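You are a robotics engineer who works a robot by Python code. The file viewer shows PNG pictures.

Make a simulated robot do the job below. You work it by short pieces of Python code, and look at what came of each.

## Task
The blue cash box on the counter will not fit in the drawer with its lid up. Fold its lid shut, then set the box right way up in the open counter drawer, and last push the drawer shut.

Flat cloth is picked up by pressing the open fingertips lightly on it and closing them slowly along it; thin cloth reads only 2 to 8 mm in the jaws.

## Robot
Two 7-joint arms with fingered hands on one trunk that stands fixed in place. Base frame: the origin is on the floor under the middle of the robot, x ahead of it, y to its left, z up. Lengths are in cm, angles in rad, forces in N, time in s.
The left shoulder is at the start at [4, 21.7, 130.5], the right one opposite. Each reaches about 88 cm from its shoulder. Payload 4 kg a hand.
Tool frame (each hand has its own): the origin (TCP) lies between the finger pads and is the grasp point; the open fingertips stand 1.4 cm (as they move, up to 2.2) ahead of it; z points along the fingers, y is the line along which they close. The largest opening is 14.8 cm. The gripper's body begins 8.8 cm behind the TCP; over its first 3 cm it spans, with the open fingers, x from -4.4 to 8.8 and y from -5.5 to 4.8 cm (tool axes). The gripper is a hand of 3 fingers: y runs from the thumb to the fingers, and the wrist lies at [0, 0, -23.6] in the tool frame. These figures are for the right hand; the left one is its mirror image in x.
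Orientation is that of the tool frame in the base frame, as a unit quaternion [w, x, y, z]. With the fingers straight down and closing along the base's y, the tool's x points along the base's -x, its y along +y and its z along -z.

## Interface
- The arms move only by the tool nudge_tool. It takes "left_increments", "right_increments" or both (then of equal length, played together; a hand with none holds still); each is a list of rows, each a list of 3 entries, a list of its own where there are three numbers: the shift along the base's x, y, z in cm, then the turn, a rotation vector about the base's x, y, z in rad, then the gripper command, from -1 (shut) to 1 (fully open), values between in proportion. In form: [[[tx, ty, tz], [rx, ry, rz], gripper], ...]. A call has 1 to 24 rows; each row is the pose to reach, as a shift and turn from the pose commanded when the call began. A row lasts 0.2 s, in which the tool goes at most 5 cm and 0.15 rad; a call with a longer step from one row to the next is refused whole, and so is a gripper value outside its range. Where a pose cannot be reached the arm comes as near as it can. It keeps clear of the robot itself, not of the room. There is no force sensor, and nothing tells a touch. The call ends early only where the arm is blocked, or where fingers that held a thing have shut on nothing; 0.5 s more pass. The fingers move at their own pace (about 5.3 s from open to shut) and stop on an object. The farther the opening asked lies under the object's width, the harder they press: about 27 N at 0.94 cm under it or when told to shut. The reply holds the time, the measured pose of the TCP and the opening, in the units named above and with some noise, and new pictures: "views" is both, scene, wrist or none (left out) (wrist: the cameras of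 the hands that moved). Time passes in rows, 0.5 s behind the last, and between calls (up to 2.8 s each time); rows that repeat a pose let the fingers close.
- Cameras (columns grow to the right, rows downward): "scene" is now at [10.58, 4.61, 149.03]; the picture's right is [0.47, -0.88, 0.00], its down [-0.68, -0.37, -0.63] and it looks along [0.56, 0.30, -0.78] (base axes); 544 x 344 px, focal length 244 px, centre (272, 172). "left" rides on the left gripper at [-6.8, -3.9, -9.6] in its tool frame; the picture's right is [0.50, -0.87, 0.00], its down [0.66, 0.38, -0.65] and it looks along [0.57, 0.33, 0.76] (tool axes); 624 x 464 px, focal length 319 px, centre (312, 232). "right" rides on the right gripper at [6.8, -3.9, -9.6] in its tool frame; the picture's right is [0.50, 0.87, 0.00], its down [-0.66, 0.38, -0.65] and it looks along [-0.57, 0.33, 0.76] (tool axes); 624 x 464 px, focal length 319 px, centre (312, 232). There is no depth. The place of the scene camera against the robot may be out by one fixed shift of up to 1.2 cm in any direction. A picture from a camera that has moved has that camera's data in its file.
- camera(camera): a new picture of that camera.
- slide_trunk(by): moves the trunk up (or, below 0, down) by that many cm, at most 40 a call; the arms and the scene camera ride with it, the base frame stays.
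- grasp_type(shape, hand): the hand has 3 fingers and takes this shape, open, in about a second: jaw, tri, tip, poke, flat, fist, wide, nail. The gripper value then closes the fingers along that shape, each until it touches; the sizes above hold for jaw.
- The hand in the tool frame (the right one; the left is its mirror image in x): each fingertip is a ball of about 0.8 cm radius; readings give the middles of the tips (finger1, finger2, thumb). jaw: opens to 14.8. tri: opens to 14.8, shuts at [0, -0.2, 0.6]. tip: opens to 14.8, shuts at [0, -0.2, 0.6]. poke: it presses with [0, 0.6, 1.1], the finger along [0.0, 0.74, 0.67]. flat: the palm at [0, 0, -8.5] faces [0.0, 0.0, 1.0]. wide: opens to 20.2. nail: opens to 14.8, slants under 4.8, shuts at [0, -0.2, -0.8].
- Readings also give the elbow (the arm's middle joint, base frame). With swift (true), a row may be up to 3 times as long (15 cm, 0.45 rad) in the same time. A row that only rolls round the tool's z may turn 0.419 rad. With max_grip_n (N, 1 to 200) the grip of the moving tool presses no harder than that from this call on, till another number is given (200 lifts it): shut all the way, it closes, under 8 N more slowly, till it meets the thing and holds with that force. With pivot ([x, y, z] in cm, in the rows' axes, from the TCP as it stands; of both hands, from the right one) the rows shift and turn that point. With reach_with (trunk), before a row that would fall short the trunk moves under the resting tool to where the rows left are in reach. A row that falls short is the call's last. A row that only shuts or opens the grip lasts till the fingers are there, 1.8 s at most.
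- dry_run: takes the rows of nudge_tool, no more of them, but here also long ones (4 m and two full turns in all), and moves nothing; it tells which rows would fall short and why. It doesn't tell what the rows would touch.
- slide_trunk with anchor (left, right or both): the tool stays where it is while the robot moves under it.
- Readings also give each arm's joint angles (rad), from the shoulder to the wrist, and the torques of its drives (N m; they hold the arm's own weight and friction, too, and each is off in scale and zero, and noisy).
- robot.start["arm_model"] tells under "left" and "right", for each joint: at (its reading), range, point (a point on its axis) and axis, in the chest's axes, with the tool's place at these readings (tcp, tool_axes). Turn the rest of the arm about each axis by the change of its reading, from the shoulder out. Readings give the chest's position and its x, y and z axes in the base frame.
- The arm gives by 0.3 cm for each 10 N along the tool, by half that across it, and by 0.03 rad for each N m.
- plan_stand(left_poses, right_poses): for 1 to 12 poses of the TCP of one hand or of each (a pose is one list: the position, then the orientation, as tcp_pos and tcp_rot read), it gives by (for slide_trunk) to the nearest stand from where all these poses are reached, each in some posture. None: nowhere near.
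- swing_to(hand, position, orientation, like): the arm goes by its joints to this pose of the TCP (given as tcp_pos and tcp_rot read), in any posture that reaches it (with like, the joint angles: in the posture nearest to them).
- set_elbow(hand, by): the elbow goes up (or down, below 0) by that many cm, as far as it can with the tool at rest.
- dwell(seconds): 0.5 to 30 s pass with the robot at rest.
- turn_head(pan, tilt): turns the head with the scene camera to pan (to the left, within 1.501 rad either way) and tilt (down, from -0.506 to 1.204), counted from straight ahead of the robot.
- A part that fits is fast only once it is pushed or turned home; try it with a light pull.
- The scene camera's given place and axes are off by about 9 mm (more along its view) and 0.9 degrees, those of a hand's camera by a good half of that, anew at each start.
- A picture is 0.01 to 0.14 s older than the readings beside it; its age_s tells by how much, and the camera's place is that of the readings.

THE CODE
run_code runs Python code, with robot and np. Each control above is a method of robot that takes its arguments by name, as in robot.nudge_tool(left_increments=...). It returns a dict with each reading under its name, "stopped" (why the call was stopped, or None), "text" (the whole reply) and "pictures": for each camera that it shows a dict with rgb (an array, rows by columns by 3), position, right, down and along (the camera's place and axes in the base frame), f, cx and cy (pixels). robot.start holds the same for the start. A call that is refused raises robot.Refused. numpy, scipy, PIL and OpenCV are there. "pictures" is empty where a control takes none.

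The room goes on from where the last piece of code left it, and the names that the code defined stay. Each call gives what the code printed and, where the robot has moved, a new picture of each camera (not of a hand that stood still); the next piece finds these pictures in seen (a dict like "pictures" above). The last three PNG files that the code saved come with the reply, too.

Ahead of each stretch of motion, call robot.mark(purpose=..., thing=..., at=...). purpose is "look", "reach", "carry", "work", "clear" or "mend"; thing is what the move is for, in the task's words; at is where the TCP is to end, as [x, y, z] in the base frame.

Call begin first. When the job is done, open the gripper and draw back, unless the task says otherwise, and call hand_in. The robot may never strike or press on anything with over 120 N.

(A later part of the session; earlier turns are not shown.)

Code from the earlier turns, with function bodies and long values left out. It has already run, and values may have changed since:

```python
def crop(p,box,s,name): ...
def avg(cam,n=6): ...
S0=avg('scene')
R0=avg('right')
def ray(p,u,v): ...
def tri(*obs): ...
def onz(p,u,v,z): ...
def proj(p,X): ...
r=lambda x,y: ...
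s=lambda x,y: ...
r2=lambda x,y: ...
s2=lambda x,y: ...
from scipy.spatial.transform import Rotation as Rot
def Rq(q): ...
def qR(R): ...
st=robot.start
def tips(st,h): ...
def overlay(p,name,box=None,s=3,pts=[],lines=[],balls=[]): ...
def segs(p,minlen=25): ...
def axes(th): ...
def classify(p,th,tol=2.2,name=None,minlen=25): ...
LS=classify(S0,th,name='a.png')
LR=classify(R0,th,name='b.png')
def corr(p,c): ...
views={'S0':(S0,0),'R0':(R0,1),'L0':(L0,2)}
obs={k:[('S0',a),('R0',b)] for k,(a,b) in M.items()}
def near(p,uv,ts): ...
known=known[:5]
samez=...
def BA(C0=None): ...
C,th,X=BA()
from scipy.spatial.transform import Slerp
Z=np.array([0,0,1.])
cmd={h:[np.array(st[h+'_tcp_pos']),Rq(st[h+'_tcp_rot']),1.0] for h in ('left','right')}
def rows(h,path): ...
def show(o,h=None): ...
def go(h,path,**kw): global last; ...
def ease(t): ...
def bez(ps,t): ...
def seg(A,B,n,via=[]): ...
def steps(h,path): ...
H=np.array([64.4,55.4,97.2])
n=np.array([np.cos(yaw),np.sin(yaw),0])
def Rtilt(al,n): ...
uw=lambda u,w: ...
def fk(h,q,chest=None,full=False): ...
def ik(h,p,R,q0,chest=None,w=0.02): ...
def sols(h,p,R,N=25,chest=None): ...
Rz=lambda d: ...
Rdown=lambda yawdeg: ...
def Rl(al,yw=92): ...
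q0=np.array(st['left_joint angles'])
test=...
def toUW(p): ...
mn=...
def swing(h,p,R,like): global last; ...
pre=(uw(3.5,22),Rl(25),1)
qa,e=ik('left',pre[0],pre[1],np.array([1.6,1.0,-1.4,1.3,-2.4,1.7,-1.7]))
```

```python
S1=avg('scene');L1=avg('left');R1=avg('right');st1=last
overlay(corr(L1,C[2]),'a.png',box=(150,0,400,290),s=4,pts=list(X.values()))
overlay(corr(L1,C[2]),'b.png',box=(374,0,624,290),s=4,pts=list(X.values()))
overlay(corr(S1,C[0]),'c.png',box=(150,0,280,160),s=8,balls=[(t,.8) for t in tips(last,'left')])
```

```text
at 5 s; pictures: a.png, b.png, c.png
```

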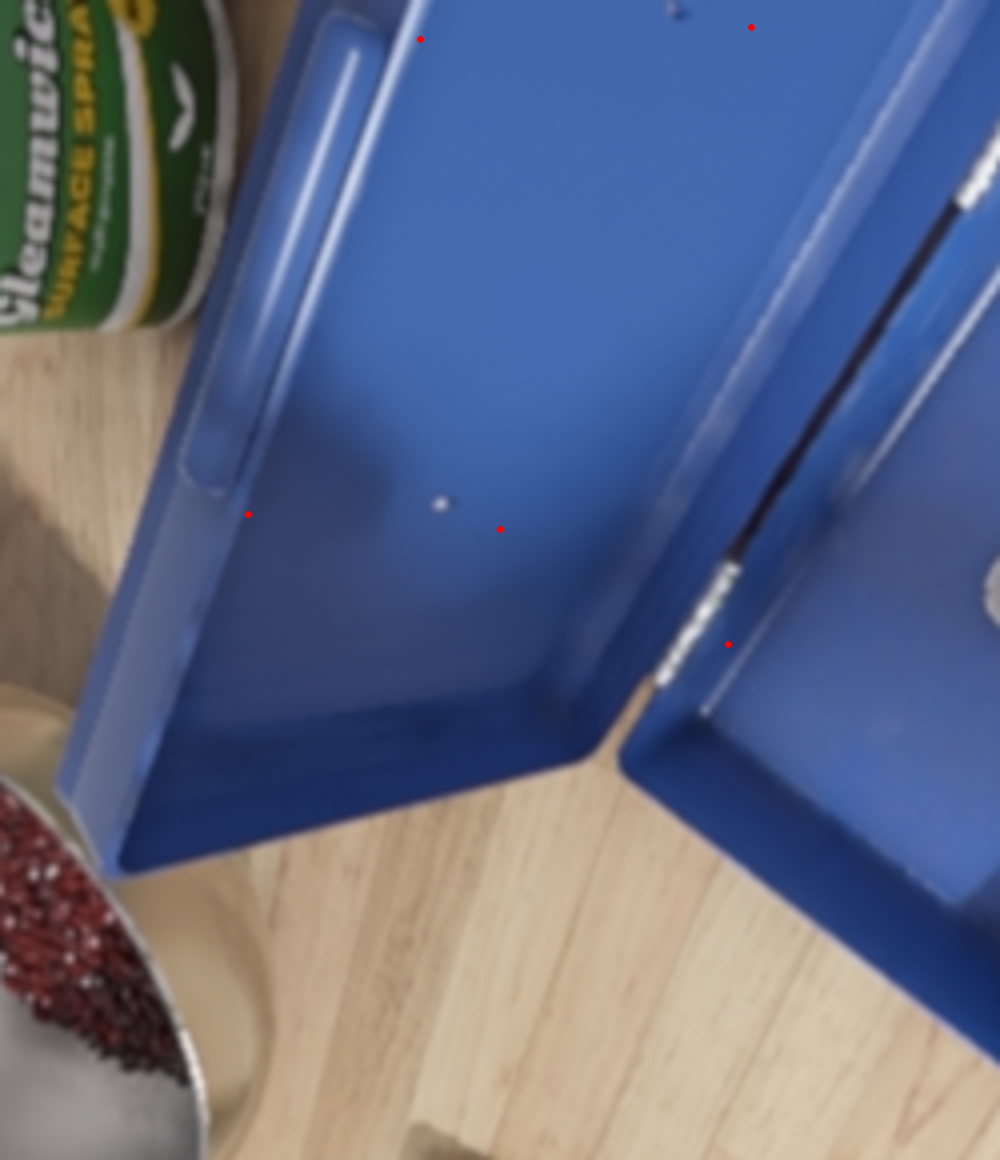

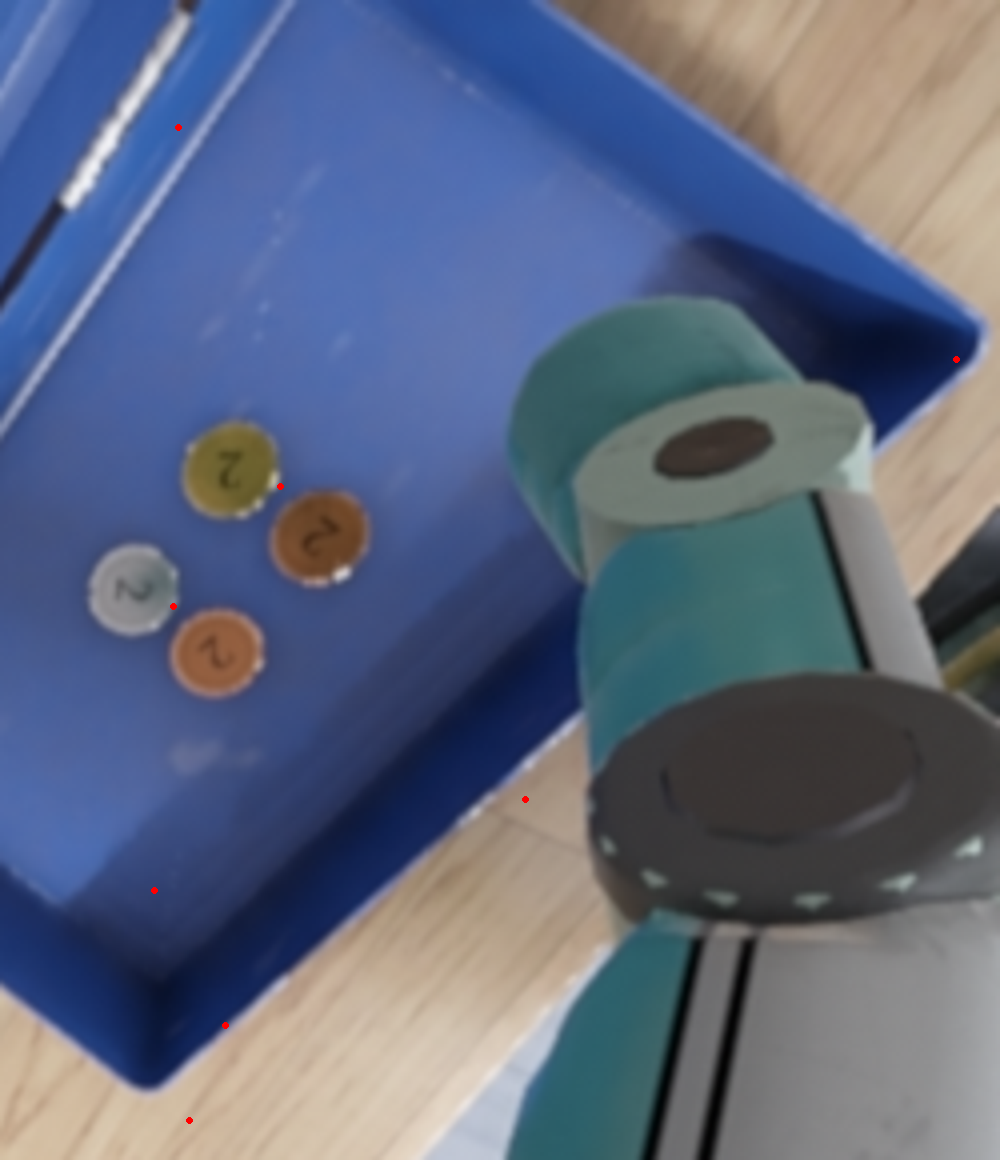

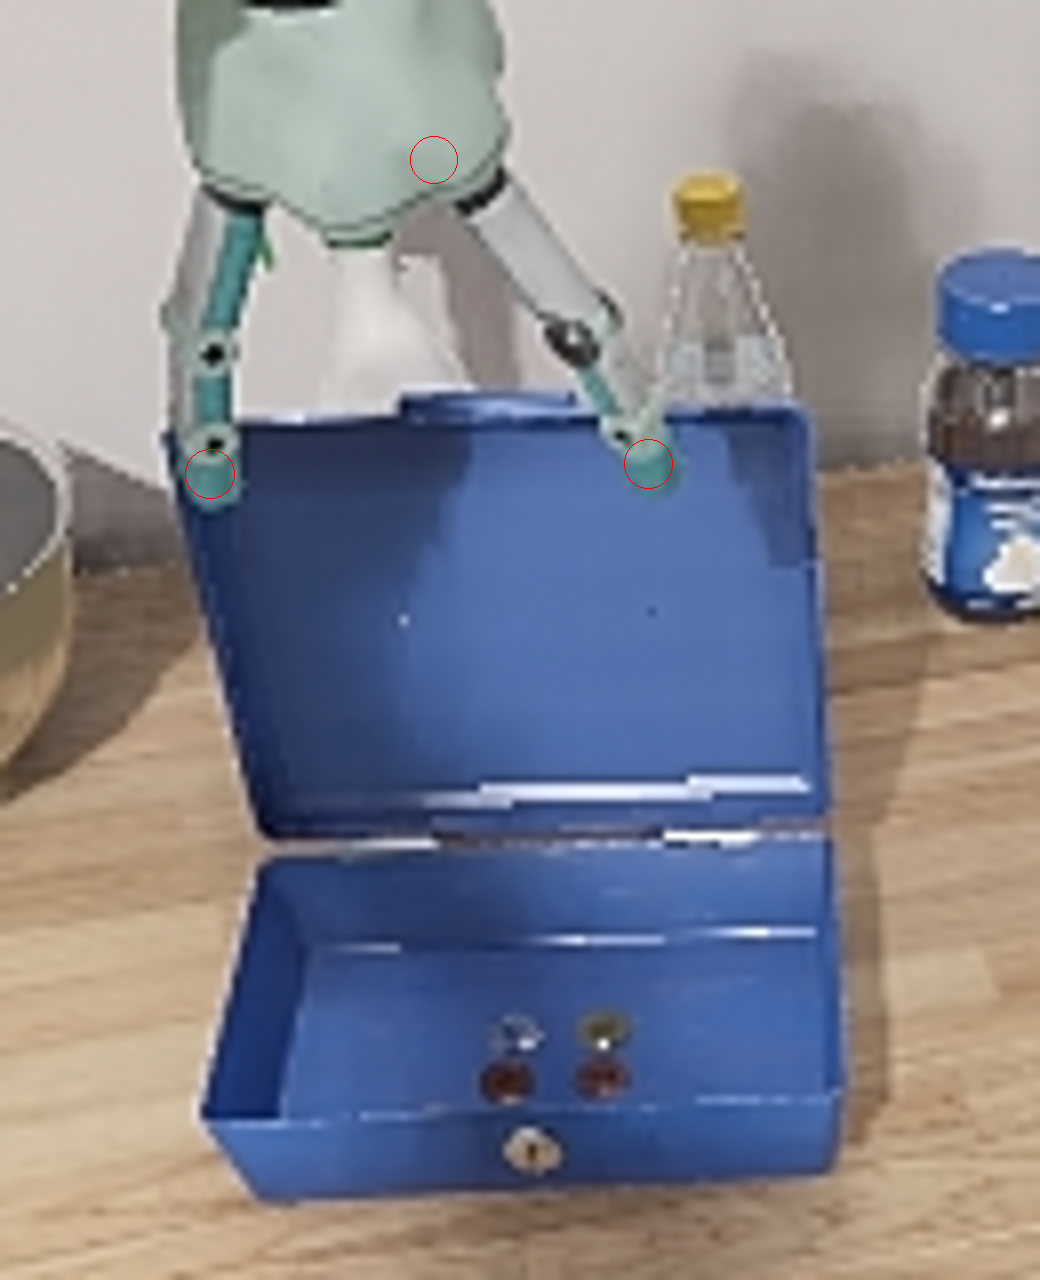

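```python
views['L1']=(L1,2);views['S1']=(S1,0)
la=lambda x,y:('L1',(150+x/4,y/4));lb=lambda x,y:('L1',(374+x/4,y/4));sc=lambda x,y:('S1',(150+x/8,y/8))
obs['dotL'].append(la(441,503));obs['dotR'].append(la(675,10));obs['hingeL'].append(la(696,623));obs['hingeR'].append(lb(128,110))
obs['coinG'].append(lb(231,470));obs['coinS'].append(lb(134,589));obs['topL'].append(lb(148,1098));obs['topR'].append(lb(998,332))
obs['tabL'].append(la(205,490));obs['tabR'].append(la(362,20))
obs['backL']=[la(612,768),sc(258,858),('R0',r(858,535))]
obs['lidL']=[la(112,882),sc(165,428)]
obs['topL'][0]=sc(200,1120);obs['topR'][0]=sc(846,1098)
known+= [('S1',sc(211,480)[1],tips(st1,'left')[1],1.0),('S1',sc(650,470)[1],tips(st1,'left')[2],1.0)]
samez[1].append('backL');samez.append(['lidL','lidR'])
C,th,X=BA(C)
H=(X['hingeL']+X['hingeR'])/2
d=X['hingeL']-X['hingeR']+X['topL']-X['topR']+X['backL']-X['backR'];yaw=np.arctan2(d[1],d[0])-np.pi/2
n=np.array([np.cos(yaw),np.sin(yaw),0]);print(H,np.degrees(yaw))
for k in ['topL','topR','backL','backR','botL','botR','lidL','lidR','tabL','tabR','dotL','dotR','coinG','lock']:
    q=toUW(X[k]);print(k,q,np.hypot(q[0],q[2]).round(2),np.degrees(np.arctan2(q[2],q[0])).round(1))
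```

```text
cost 27.04242089062042 274
[[-0.84 -0.89  0.61]
 [-0.14 -0.37  0.21]
 [-0.14  0.5  -0.2 ]] [[-0.65  0.06 -0.49]
 [ 0.25 -0.1  -0.11]
 [ 0.39 -0.06 -0.49]]
th 45.07013550768124
{'edge': array([62.55, 87.4 ]), 'doorbot': array([66.45, 16.56]), 'gap': array([66.8 , 38.22])}
lock [51.11 47.18 94.03] [69.5  -2.87 94.03] sd [0.41 0.63 0.63]
botL [45.18 56.53 91.81] [71.93  7.94 91.81] sd [0.29 0.62 0.55]
botR [57.86 37.34 91.78] [ 67.3  -14.59  91.78] sd [0.43 0.44 0.56]
topL [44.76 57.66 96.21] [72.43  9.03 96.21] sd [0.14 0.16 0.23]
topR [58.17 37.04 95.96] [ 67.3  -15.02  95.96] sd [0.13 0.14 0.22]
backR [71.66 45.83 96.17] [ 83.06 -18.36  96.17] sd [0.31 0.28 0.28]
hingeL [61.46 62.3  96.21] [87.51  0.48 96.21] sd [0.14 0.2  0.25]
hingeR [69.11 50.51 96.25] [ 84.56 -13.26  96.25] sd [0.15 0.16 0.25]
lidR [ 75.67  48.34 112.72] [ 87.67 -19.44 112.72] sd [0.58 0.51 0.3 ]
tabL [ 67.58  61.67 113.3 ] [ 91.39  -4.29 113.3 ] sd [0.14 0.22 0.22]
tabR [ 71.34  56.04 113.25] [ 90.06 -10.93 113.25] sd [0.15 0.18 0.22]
dotL [ 66.69  63.59 103.87] [ 92.12  -2.31 103.87] sd [0.14 0.21 0.25]
dotR [ 72.28  54.85 103.93] [ 89.88 -12.44 103.93] sd [0.16 0.17 0.26]
coinG [60.6  50.99 91.38] [78.9  -6.89 91.38] sd [0.14 0.16 0.25]
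coinS [58.47 54.33 91.42] [79.76 -3.02 91.42] sd [0.14 0.17 0.26]
yellowcap [ 92.19  63.99 111.32] [110.41 -20.07 111.32] sd [1.09 0.98 0.49]
bluecap [100.27  52.89 106.64] [108.25 -33.64 106.64] sd [1.99 1.37 0.83]
spoonend [74.21 26.64 90.27] [ 71.27 -33.73  90.27] sd [1.1  0.57 1.03]
knob [ 53.9  -11.91  78.69] [ 29.63 -46.58  78.69] sd [1.19 0.46 2.2 ]
frontTL_out [31.64 13.55 86.81] [ 31.94 -12.83  86.81] sd [0.2  0.25 0.77]
frontTL_in [32.81 14.52 86.85] [ 33.46 -12.97  86.85] sd [0.21 0.25 0.77]
frontBL [31.69 13.46 73.38] [ 31.91 -12.93  73.38] sd [0.23 0.28 1.15]
mugtop [88.04 21.11 99.63] [ 77.12 -47.42  99.63] sd [1.51 0.5  0.91]
knob1 [21.81 68.62 75.49] [63.98 33.03 75.49] sd [0.2  0.51 0.68]
knob2 [15.4  75.01 75.48] [63.98 42.07 75.48] sd [0.24 0.58 0.68]
doorgap [20.13 74.18 15.92] [66.73 38.14 15.92] sd [0.31 0.91 1.77]
backL [58.36 66.68 96.11] [88.42  5.78 96.11] sd [0.14 0.21 0.25]
lidL [ 62.41  68.87 112.6 ] [ 92.83   4.45 112.6 ] sd [0.13 0.3  0.26]
[65.29 56.4  96.23] 32.81749223732332
topL [16.57 12.18 -0.02] 16.57 -0.1
topR [ 16.48 -12.41  -0.27] 16.48 -1.0
backL [ 0.25 12.4  -0.12] 0.28 -26.3
backR [  0.37 -12.34  -0.06] 0.38 -8.9
botL [16.83 11.   -4.42] 17.4 -14.7
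botR [ 16.57 -11.99  -4.45] 17.16 -15.0
lidL [-4.34 12.04 16.37] 16.94 104.8
lidR [ -4.36 -12.41  16.49] 17.05 104.8
tabL [-4.79  3.18 17.07] 17.72 105.7
tabR [-4.9  -3.58 17.02] 17.71 106.1
dotL [-5.08  5.28  7.63] 9.17 123.6
dotR [-5.04 -5.1   7.7 ] 9.2 123.2
coinG [ 6.87 -2.01 -4.86] 8.41 -35.3
lock [16.91 -0.07 -2.21] 17.05 -7.4
at 5 s; pictures: none, as the robot has not moved
```

```python
m=np.cross(Z,n)
def onplane(p,u,v,P0,N):
    o,d=ray(p,u,v);return o+d*((P0-o)@N)/(d@N)
q=toUW(onplane(corr(L1,C[2]),150+55/4,795/4,H+12.0*m,m));print('outer corner',q)
def rt(ph,r_,t_):
    ph=np.radians(ph);return np.array([r_*np.cos(ph)-t_*np.sin(ph),r_*np.sin(ph)+t_*np.cos(ph)])
print(rt(104.8,16.8,3))
rad=lambda g:0.8+7.4*(g+1)/2
def fline(r_):
    P_=np.array([(3.3+.12*r_,-9.3),(3.4+.42*r_,-4.4),(1.5+.78*r_,-1.1),(r_+.1,0.45)])
    return np.concatenate([np.linspace(a,b,12) for a,b in zip(P_,P_[1:])])
def yz(al):
    a=np.radians(al);return np.array([-np.cos(a),np.sin(a)]),np.array([-np.sin(a),-np.cos(a)])
def lidpts(ph):
    L=[(x,3) for x in np.linspace(.3,16.8,60)]+[(16.8,x) for x in np.linspace(0,3,12)]+[(17.75,.1),(17.75,.7),(17.3,.1)]
    return np.array([rt(ph,*x) for x in L])
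def clear(tcp,al,g,ph):
    y,z=yz(al);F=fline(rad(g));Lp=lidpts(ph)
    A=tcp+np.outer(F[:,0],y)+np.outer(F[:,1],z);B=tcp-np.outer(F[:,0]/2,y)+np.outer(F[:,1],z)
    return [round(float(np.min(np.linalg.norm(Q[:,None]-Lp[None],axis=2))-1.05),2) for Q in (A,B)]
def tcp_from_tip(tip,al,g):
    y,z=yz(al);return np.array(tip)-rad(g)*y-0.6*z
cur=toUW(cmd['left'][0]);print(cur)
hook=tcp_from_tip((-10.2,14.4),34,0.15);print(hook)
path=[];N=14
R_a=cmd['left'][1];R_b=Rl(34,92.8);sl=Slerp([0,1],Rot.from_matrix([R_a,R_b]))
for i in range(N):
    t=min(1,ease((i+1)/N));p=bez([cur[[0,2]],(-2.5,19.5),hook],t);al=25+9*t;g=1-0.85*min(1,(i+1)/11)
    path.append((uw(*p)+m*cur[1]*(1-t),sl(t).as_matrix(),g));print(p,round(al),round(g,2),clear(p,al,min(1,g+.15*(i<12)),104.8))
print(steps('left',path));print(robot.dry_run(left_increments=rows('left',path))['text'])
```

```text
outer corner [-6.65 12.   15.51]
[-7.19 15.48]
[ 4.79 -0.31 22.97]
[-5.67 12.07]
[ 4.29 22.72] 25 0.92 [7.76, 11.83]
[ 3.56 22.34] 26 0.85 [7.37, 10.99]
[ 2.67 21.82] 26 0.77 [6.79, 9.84]
[ 1.67 21.17] 27 0.69 [6.14, 8.55]
[ 0.61 20.39] 28 0.61 [5.46, 7.18]
[-0.45 19.5 ] 29 0.54 [4.76, 5.81]
[-1.47 18.51] 30 0.46 [4.08, 4.53]
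[-2.42 17.45] 30 0.38 [3.55, 3.51]
[-3.27 16.35] 31 0.3 [3.05, 2.91]
[-4.01 15.26] 32 0.23 [2.3, 2.74]
[-4.62 14.23] 33 0.15 [1.82, 2.68]
[-5.1  13.32] 33 0.15 [1.83, 2.0]
[-5.45 12.58] 34 0.15 [1.34, 1.27]
[-5.67 12.07] 34 0.15 [1.25, 0.91]
(np.float64(1.4236830596312693), 0.014850579586200821)
every row is in reach
left fingertips at the last pose, as now bent (base frame): [[76.0, 63.3, 112.4], [63.6, 63.8, 105.5], [71.3, 51.8, 105.5]]
at 5 s; pictures: scene
```

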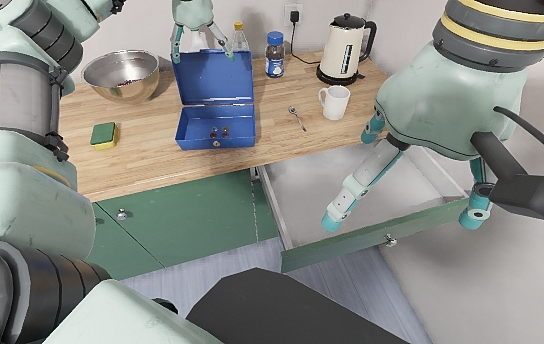

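```python
robot.mark(purpose='reach',thing='lid of the blue cash box',at=[float(a) for a in path[-1][0]])
o=go('left',path)
S2=avg('scene',3);R2=avg('right',3);L2=avg('left',3)
overlay(corr(S2,C[0]),'a.png',box=(150,0,280,160),s=6,balls=[(t,.8) for t in tips(last,'left')])
overlay(corr(R2,C[1]),'b.png',box=(370,250,560,464),s=5,balls=[(t,.8) for t in tips(last,'left')])
print([toUW(t) for t in tips(last,'left')])
```

```text
stopped None clock 8.8 chest [0.64, 0.11, 130.09]
left tcp_pos [70.07, 59.42, 108.26]
left tcp_rot [0.249, -0.022, 0.956, 0.151]
left gripper_width 8.38
left fingertips [[-4.28, 2.57, 0.7], [4.33, 2.51, 0.59], [-0.05, -5.01, 0.62]]
left joint angles [1.461, 0.817, -1.36, 0.719, -2.354, 1.26, -1.913]
left joint torques [18.09, 1.43, 3.21, 0.56, -0.14, -0.32, -0.01]
left elbow [30.59, 46.23, 127.62]
cmd [ 70.05  59.48 108.3 ]
[array([-10.19,   0.01,  14.23]), array([-3.93,  4.29, 10.14]), array([-3.94, -4.42, 10.14])]
at 9 s; pictures: scene, left, a.png, b.png
```

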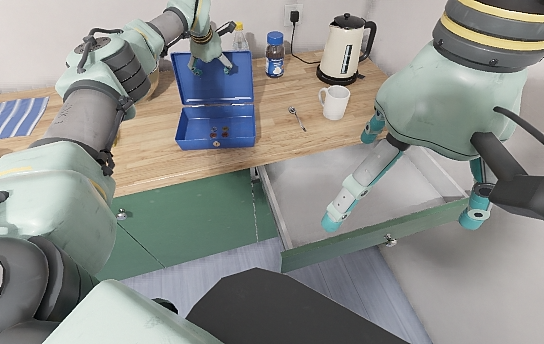

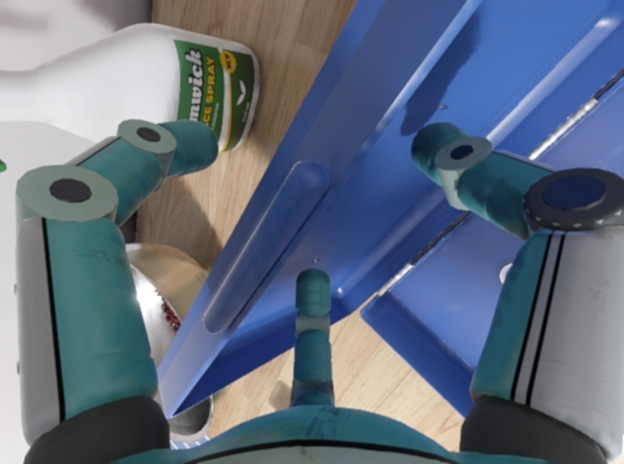

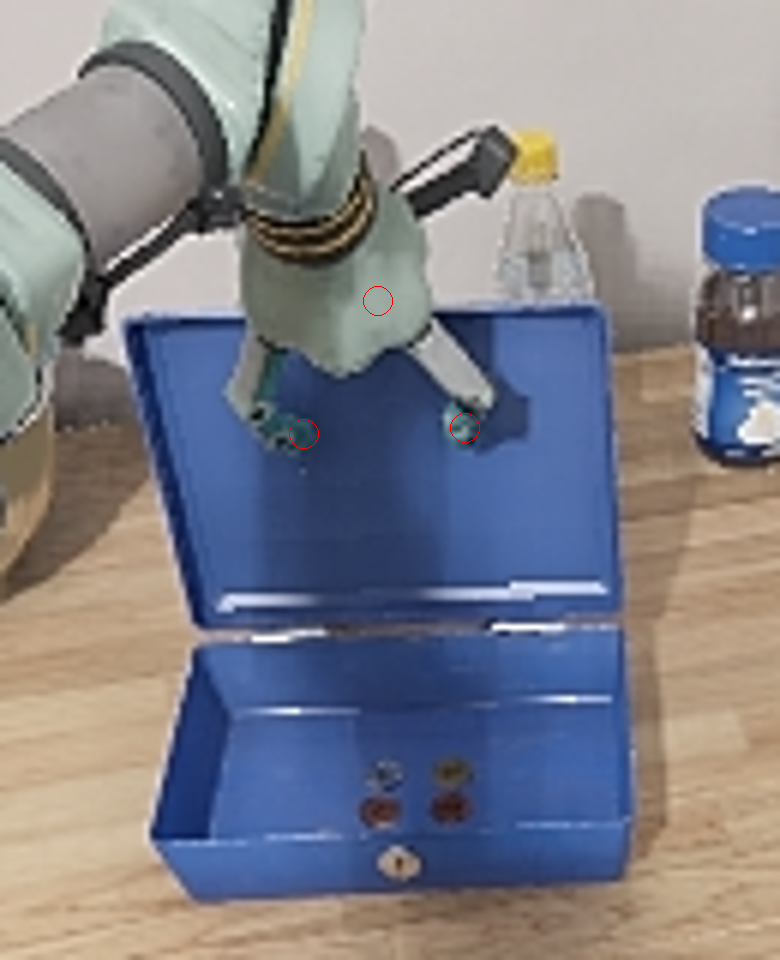

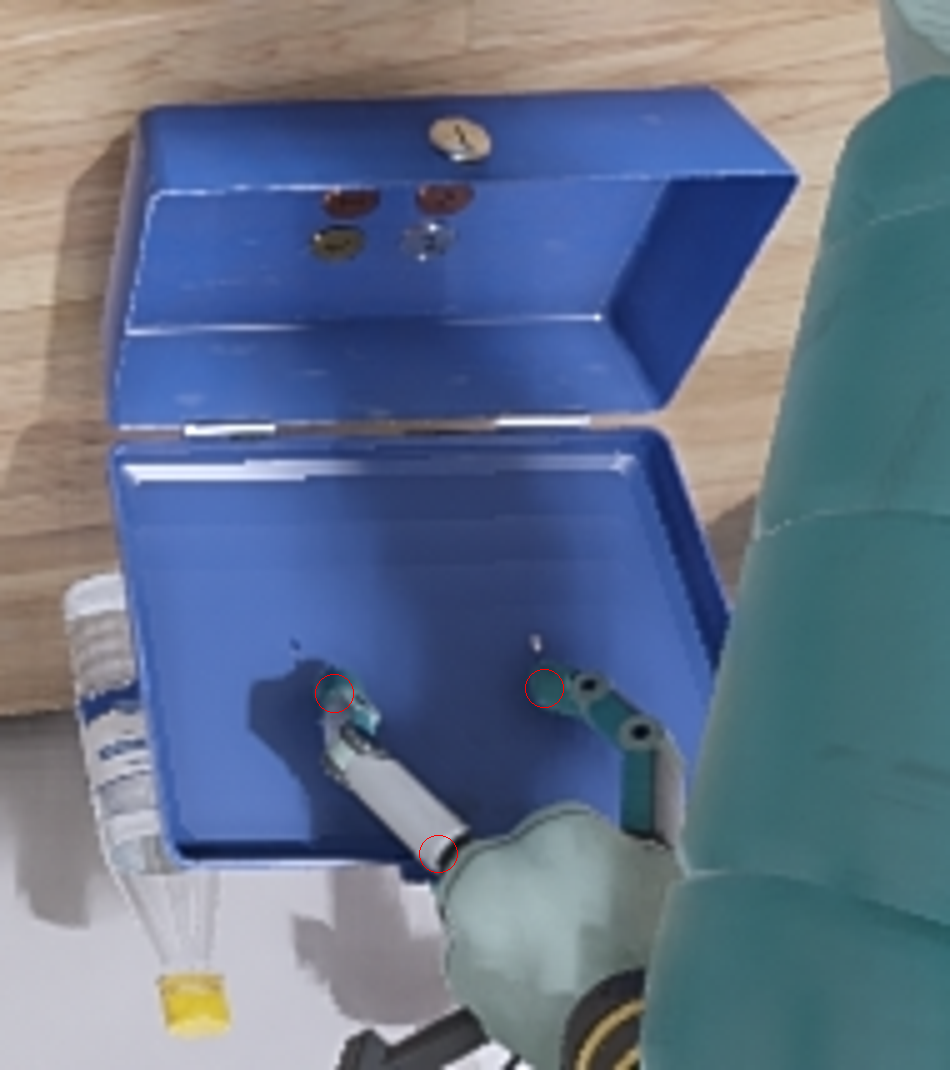

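```python
def lidpose(ph,rf,tf,al,g=0.15):
    y,z=yz(al);p=rt(ph,rf,tf)-(rad(g)-.05)*y-0.65*z
    return (uw(*p),Rl(al,92.8),g)
path=[lidpose(104.8,15.8,5.3,34),lidpose(104.8,15.0,3.9,34)]
N=14
for i in range(N):
    t=(i+1)/N;t=0.7*t+0.3*(3*t*t-2*t**3)
    path.append(lidpose(104.8-52*t,15.0-0.7*min(1,3*t),3.7,34-4*t))
print(steps('left',path))
d=robot.dry_run(left_increments=rows('left',path+[lidpose(30,13,3.7,30),lidpose(15,12.5,3.7,30),lidpose(10,14.5,3.7,28),lidpose(0,14.5,3.5,24)]))['text'];print(d)
robot.mark(purpose='work',thing='lid of the blue cash box',at=[float(a) for a in path[-1][0]])
o=go('left',path)
S2=avg('scene',3);R2=avg('right',3);L2=avg('left',3)
base=[X[k] for k in ['topL','topR','backL','backR','botL','botR','hingeL','hingeR']]
overlay(corr(S2,C[0]),'a.png',box=(130,0,280,160),s=6,balls=[(t,.8) for t in tips(last,'left')],pts=base)
overlay(corr(R2,C[1]),'b.png',box=(370,250,560,464),s=5,balls=[(t,.8) for t in tips(last,'left')],pts=base)
print([toUW(t) for t in tips(last,'left')])
```

```text
(np.float64(1.6124515496597118), 0.005719387986127198)
every row is in reach
left fingertips at the last pose, as now bent (base frame): [[53.0, 48.5, 99.8], [45.0, 48.5, 96.7], [49.7, 41.2, 96.7]]
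stopped None clock 13.3 chest [0.56, 0.12, 130.09]
left tcp_pos [56.61, 50.67, 108.0]
left tcp_rot [0.222, -0.024, 0.965, 0.136]
left gripper_width 8.49
left fingertips [[-4.41, 2.52, 0.62], [4.33, 2.51, 0.59], [-0.01, -5.12, 0.63]]
left joint angles [1.445, 1.192, -1.452, 1.684, -2.557, 1.587, -1.449]
left joint torques [13.69, 1.57, 7.2, -1.02, -0.39, -0.55, -0.02]
left elbow [20.29, 54.25, 128.57]
cmd [ 56.58  50.79 107.92]
[array([ 5.7 , -0.14, 13.78]), array([12.26,  4.22, 10.01]), array([12.28, -4.56,  9.94])]
at 13 s; pictures: scene, left, a.png, b.png
```

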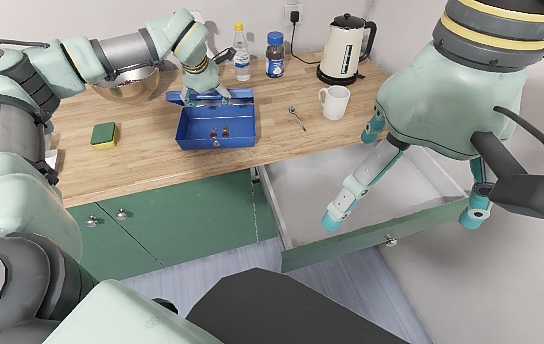

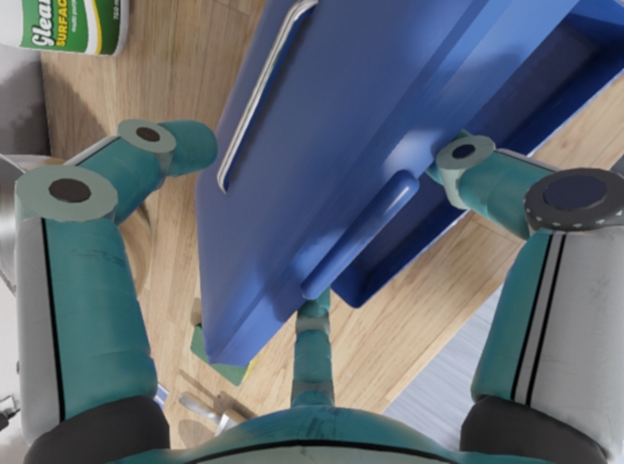

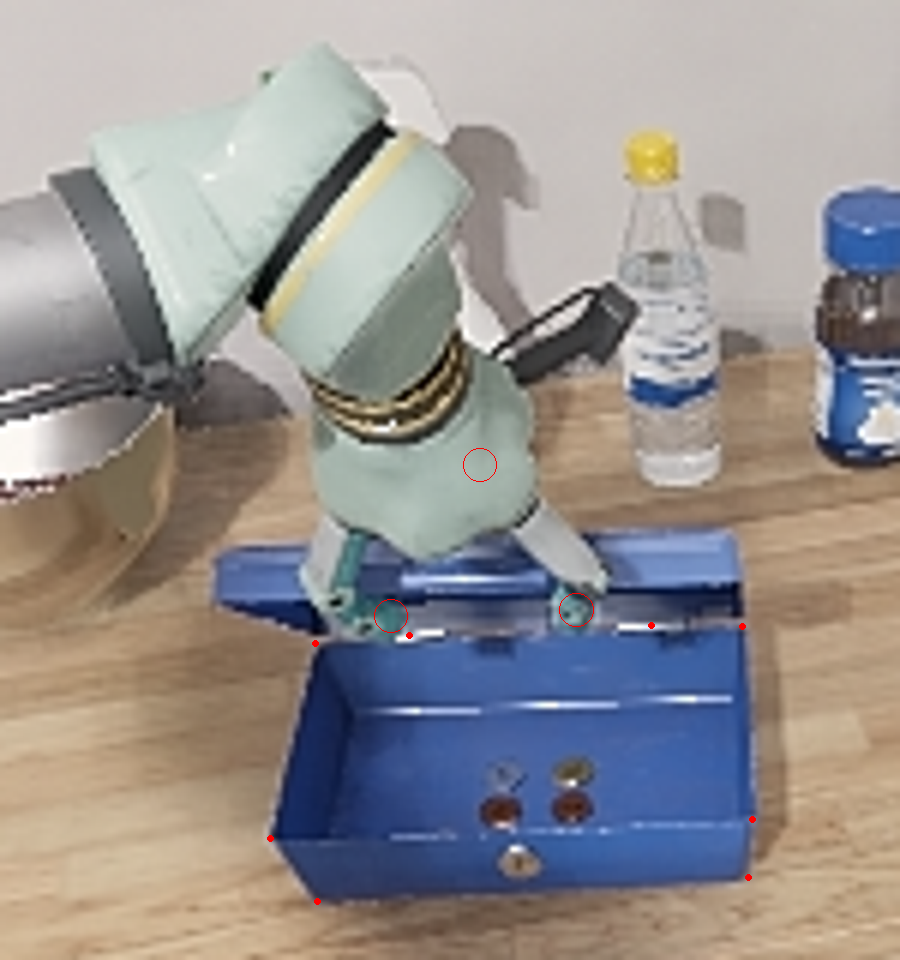

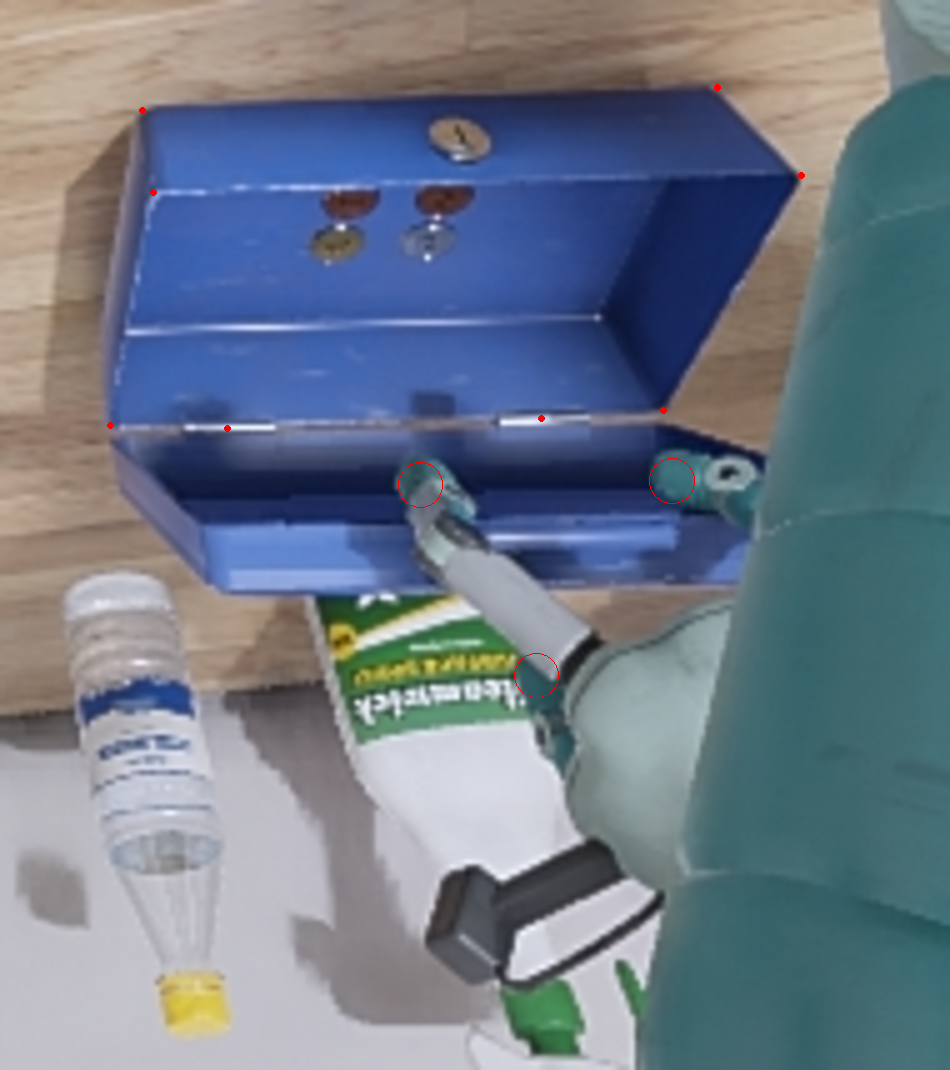

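```python
Lmid=L2;Rmid=R2;Smid=S2
def frontpose(u,w,al,g=0.15):
    y,z=yz(al);p=np.array([u,w])+0.5*(rad(g))*y-0.6*z
    return (uw(*p),Rl(al,92.8),g)
path=[]
for ang,r_,al in [(37,15.8,30),(33,15.85,30),(28.5,15.9,30.3),(24,16,30.6),(19.5,16.05,31),(15.5,16.1,31.3),(12,16.2,31.5),(9,16.3,31.5),(7,16.45,31.5)]:
    path.append(frontpose(r_*np.cos(np.radians(ang)),r_*np.sin(np.radians(ang)),al))
for u,w,al in [(16.8,1.6,31),(17.25,1.35,30.5),(17.7,1.2,30),(18.3,1.15,29.5),(19.0,1.2,29),(19.6,1.4,28)]: path.append(frontpose(u,w,al))
print(steps('left',path))
d=robot.dry_run(left_increments=rows('left',path))['text'];print(d)
if 'every row' in d:
    robot.mark(purpose='work',thing='lid of the blue cash box',at=[float(a) for a in path[-1][0]])
    o=go('left',path)
    S3=avg('scene',3);R3=avg('right',3);L3=avg('left',3)
    overlay(corr(S3,C[0]),'a.png',box=(130,40,280,180),s=6,balls=[(t,.8) for t in tips(last,'left')],pts=base)
    overlay(corr(R3,C[1]),'b.png',box=(370,230,560,400),s=5,balls=[(t,.8) for t in tips(last,'left')],pts=base)
    print([toUW(t) for t in tips(last,'left')])
```

```text
(np.float64(1.2528282810724523), 0.017453292519943334)
every row is in reach
left fingertips at the last pose, as now bent (base frame): [[54.5, 49.4, 101.2], [46.5, 49.4, 97.7], [51.2, 42.1, 97.6]]
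stopped None clock 16.9 chest [0.51, 0.26, 130.32]
left tcp_pos [50.53, 46.93, 99.33]
left tcp_rot [0.205, -0.022, 0.97, 0.125]
left gripper_width 8.54
left fingertips [[-4.41, 2.52, 0.62], [4.32, 2.49, 0.58], [-0.01, -5.12, 0.63]]
left joint angles [1.243, 1.253, -1.484, 1.915, -2.665, 1.496, -1.168]
left joint torques [12.01, 3.99, 6.14, -0.17, -0.18, -0.18, -0.07]
left elbow [17.76, 55.37, 126.04]
cmd [50.45 46.84 99.35]
[array([12.75, -0.01,  4.92]), array([19.46,  4.36,  1.42]), array([19.51, -4.39,  1.35])]
at 17 s; pictures: scene, left, a.png, b.png
```

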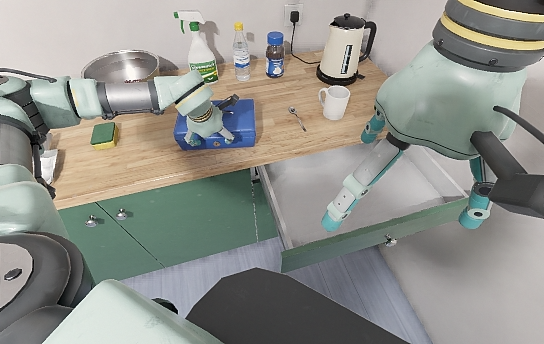

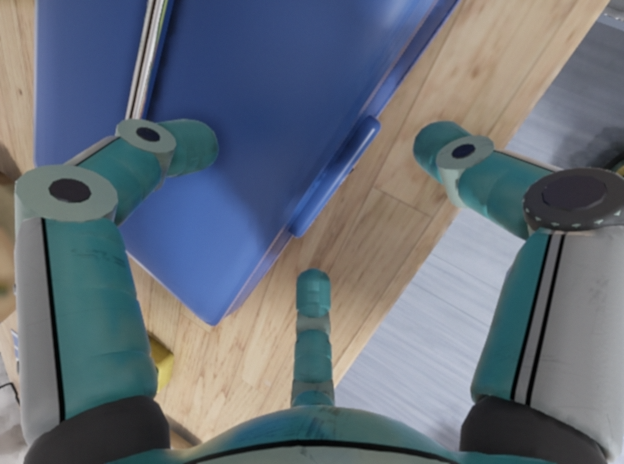

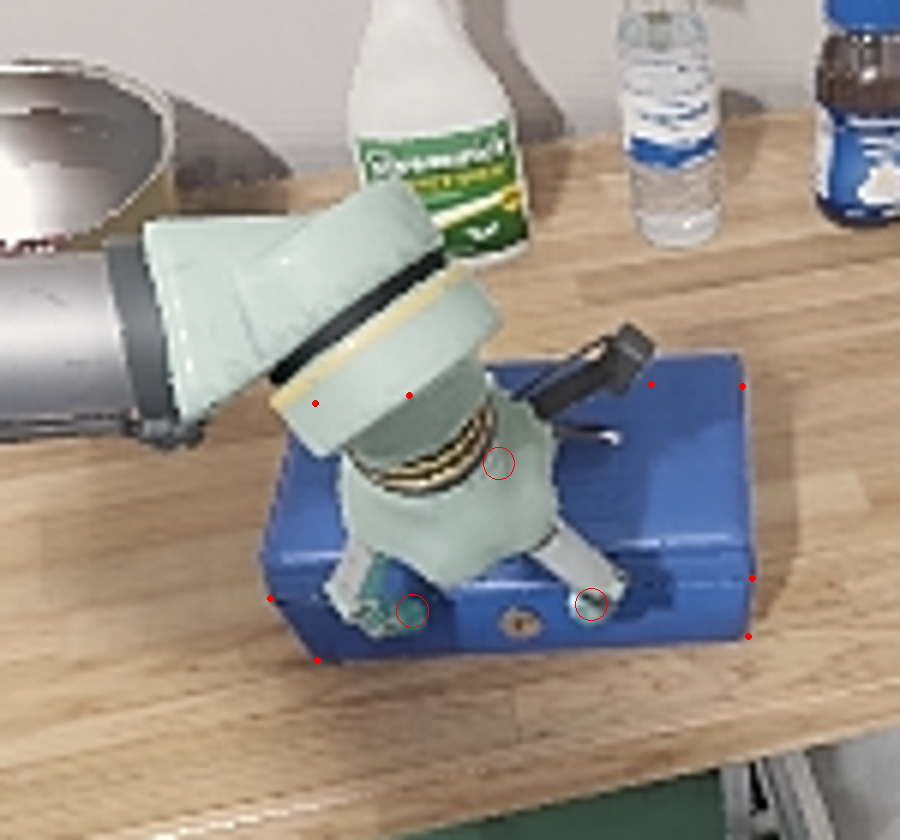

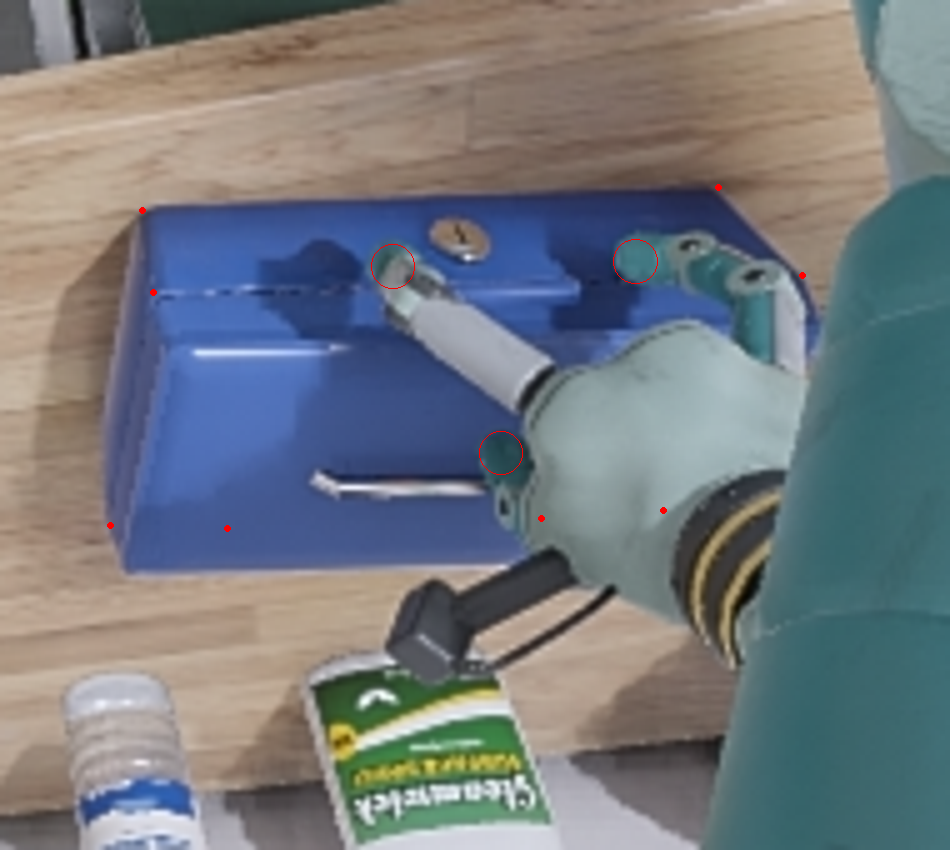

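```python
A_=axes(th);ab=lambda p:A_@np.array(p);fromab=lambda q:A_.T@np.array(q,float)
Sc=corr(S0,C[0]);Rc=corr(R0,C[1])
for z in (84,85,86):
    print('z',z)
    for nm,p,L,idx in (('S',Sc,LS,[18,23,24,13,28]),('R',Rc,LR,[25,10,17,2,35,3])):
        for i in idx:
            l=L[i][0];print('  ',nm,i,ab(onz(p,l[0],l[1],z)),ab(onz(p,l[2],l[3],z)))
# finger joints
for nm,Lx,stx,pp in (('open',L1,st1,[(59,189),(82,108)]),('half',L3,last,[(69,190),(148,135)])):
    Lc=corr(Lx,C[2]);Rt=Rq(stx['left_tcp_rot']);P0=np.array(stx['left_tcp_pos'])
    er=Rt@np.array([-.866,.5,0]);el=Rt@np.array([-.5,-.866,0])
    for uv,w in zip(pp,(1.1,.95)):
        q=onplane(Lc,*uv,P0+el*w,el)-P0;print(nm,q@er,q@Rt[:,2])
crop(S0,(240,130,480,285),5,'a.png');crop(R0,(90,50,410,310),4,'b.png')
```

```text
z 84
   S 18 [ 38.9  -16.86  84.  ] [ 64.56 -16.88  84.  ]
   S 23 [ 51.63 -15.68  84.  ] [ 37.46 -15.69  84.  ]
   S 24 [ 51.07 -14.71  84.  ] [ 34.75 -14.75  84.  ]
   S 13 [ 35.31 -75.76  84.  ] [ 56.82 -75.68  84.  ]
   S 28 [ 57.63 -74.5   84.  ] [ 34.69 -74.52  84.  ]
   R 25 [ 38.42 -17.26  84.  ] [ 48.26 -17.24  84.  ]
   R 10 [ 48.11 -17.28  84.  ] [ 63.74 -17.24  84.  ]
   R 17 [ 42.24 -15.82  84.  ] [ 37.35 -15.85  84.  ]
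   R 2 [ 65.39 -15.75  84.  ] [ 50.37 -15.83  84.  ]
   R 35 [ 62.7  -74.56  84.  ] [ 47.62 -74.58  84.  ]
   R 3 [ 49.39 -75.81  84.  ] [ 65.49 -75.89  84.  ]
z 85
   S 18 [ 38.49 -16.66  85.  ] [ 63.75 -16.68  85.  ]
   S 23 [ 51.02 -15.5   85.  ] [ 37.07 -15.51  85.  ]
   S 24 [ 50.47 -14.54  85.  ] [ 34.4  -14.58  85.  ]
   S 13 [ 34.96 -74.66  85.  ] [ 56.13 -74.57  85.  ]
   S 28 [ 56.93 -73.41  85.  ] [ 34.34 -73.44  85.  ]
   R 25 [ 37.99 -17.3   85.  ] [ 47.64 -17.27  85.  ]
   R 10 [ 47.49 -17.31  85.  ] [ 62.82 -17.27  85.  ]
   R 17 [ 41.74 -15.88  85.  ] [ 36.93 -15.9   85.  ]
   R 2 [ 64.44 -15.81  85.  ] [ 49.71 -15.89  85.  ]
   R 35 [ 61.8 -73.5  85. ] [ 47.01 -73.51  85.  ]
   R 3 [ 48.75 -74.73  85.  ] [ 64.54 -74.8   85.  ]
z 86
   S 18 [ 38.08 -16.46  86.  ] [ 62.94 -16.48  86.  ]
   S 23 [ 50.42 -15.31  86.  ] [ 36.67 -15.32  86.  ]
   S 24 [ 49.87 -14.37  86.  ] [ 34.05 -14.41  86.  ]
   S 13 [ 34.6  -73.55  86.  ] [ 55.44 -73.47  86.  ]
   S 28 [ 56.23 -72.32  86.  ] [ 33.99 -72.35  86.  ]
   R 25 [ 37.56 -17.33  86.  ] [ 47.02 -17.3   86.  ]
   R 10 [ 46.88 -17.34  86.  ] [ 61.9 -17.3  86. ]
   R 17 [ 41.23 -15.94  86.  ] [ 36.52 -15.96  86.  ]
   R 2 [ 63.49 -15.87  86.  ] [ 49.05 -15.95  86.  ]
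   R 35 [ 60.9  -72.44  86.  ] [ 46.4  -72.45  86.  ]
   R 3 [ 48.1  -73.64  86.  ] [ 63.59 -73.71  86.  ]
open 6.6739812480284915 -4.7928476966196305
open 7.822486292706274 -1.6965303958262954
half 6.2870506932409 -4.7273690616300525
half 5.99555343018231 -1.4702857399461498
at 17 s; pictures: a.png, b.png
```

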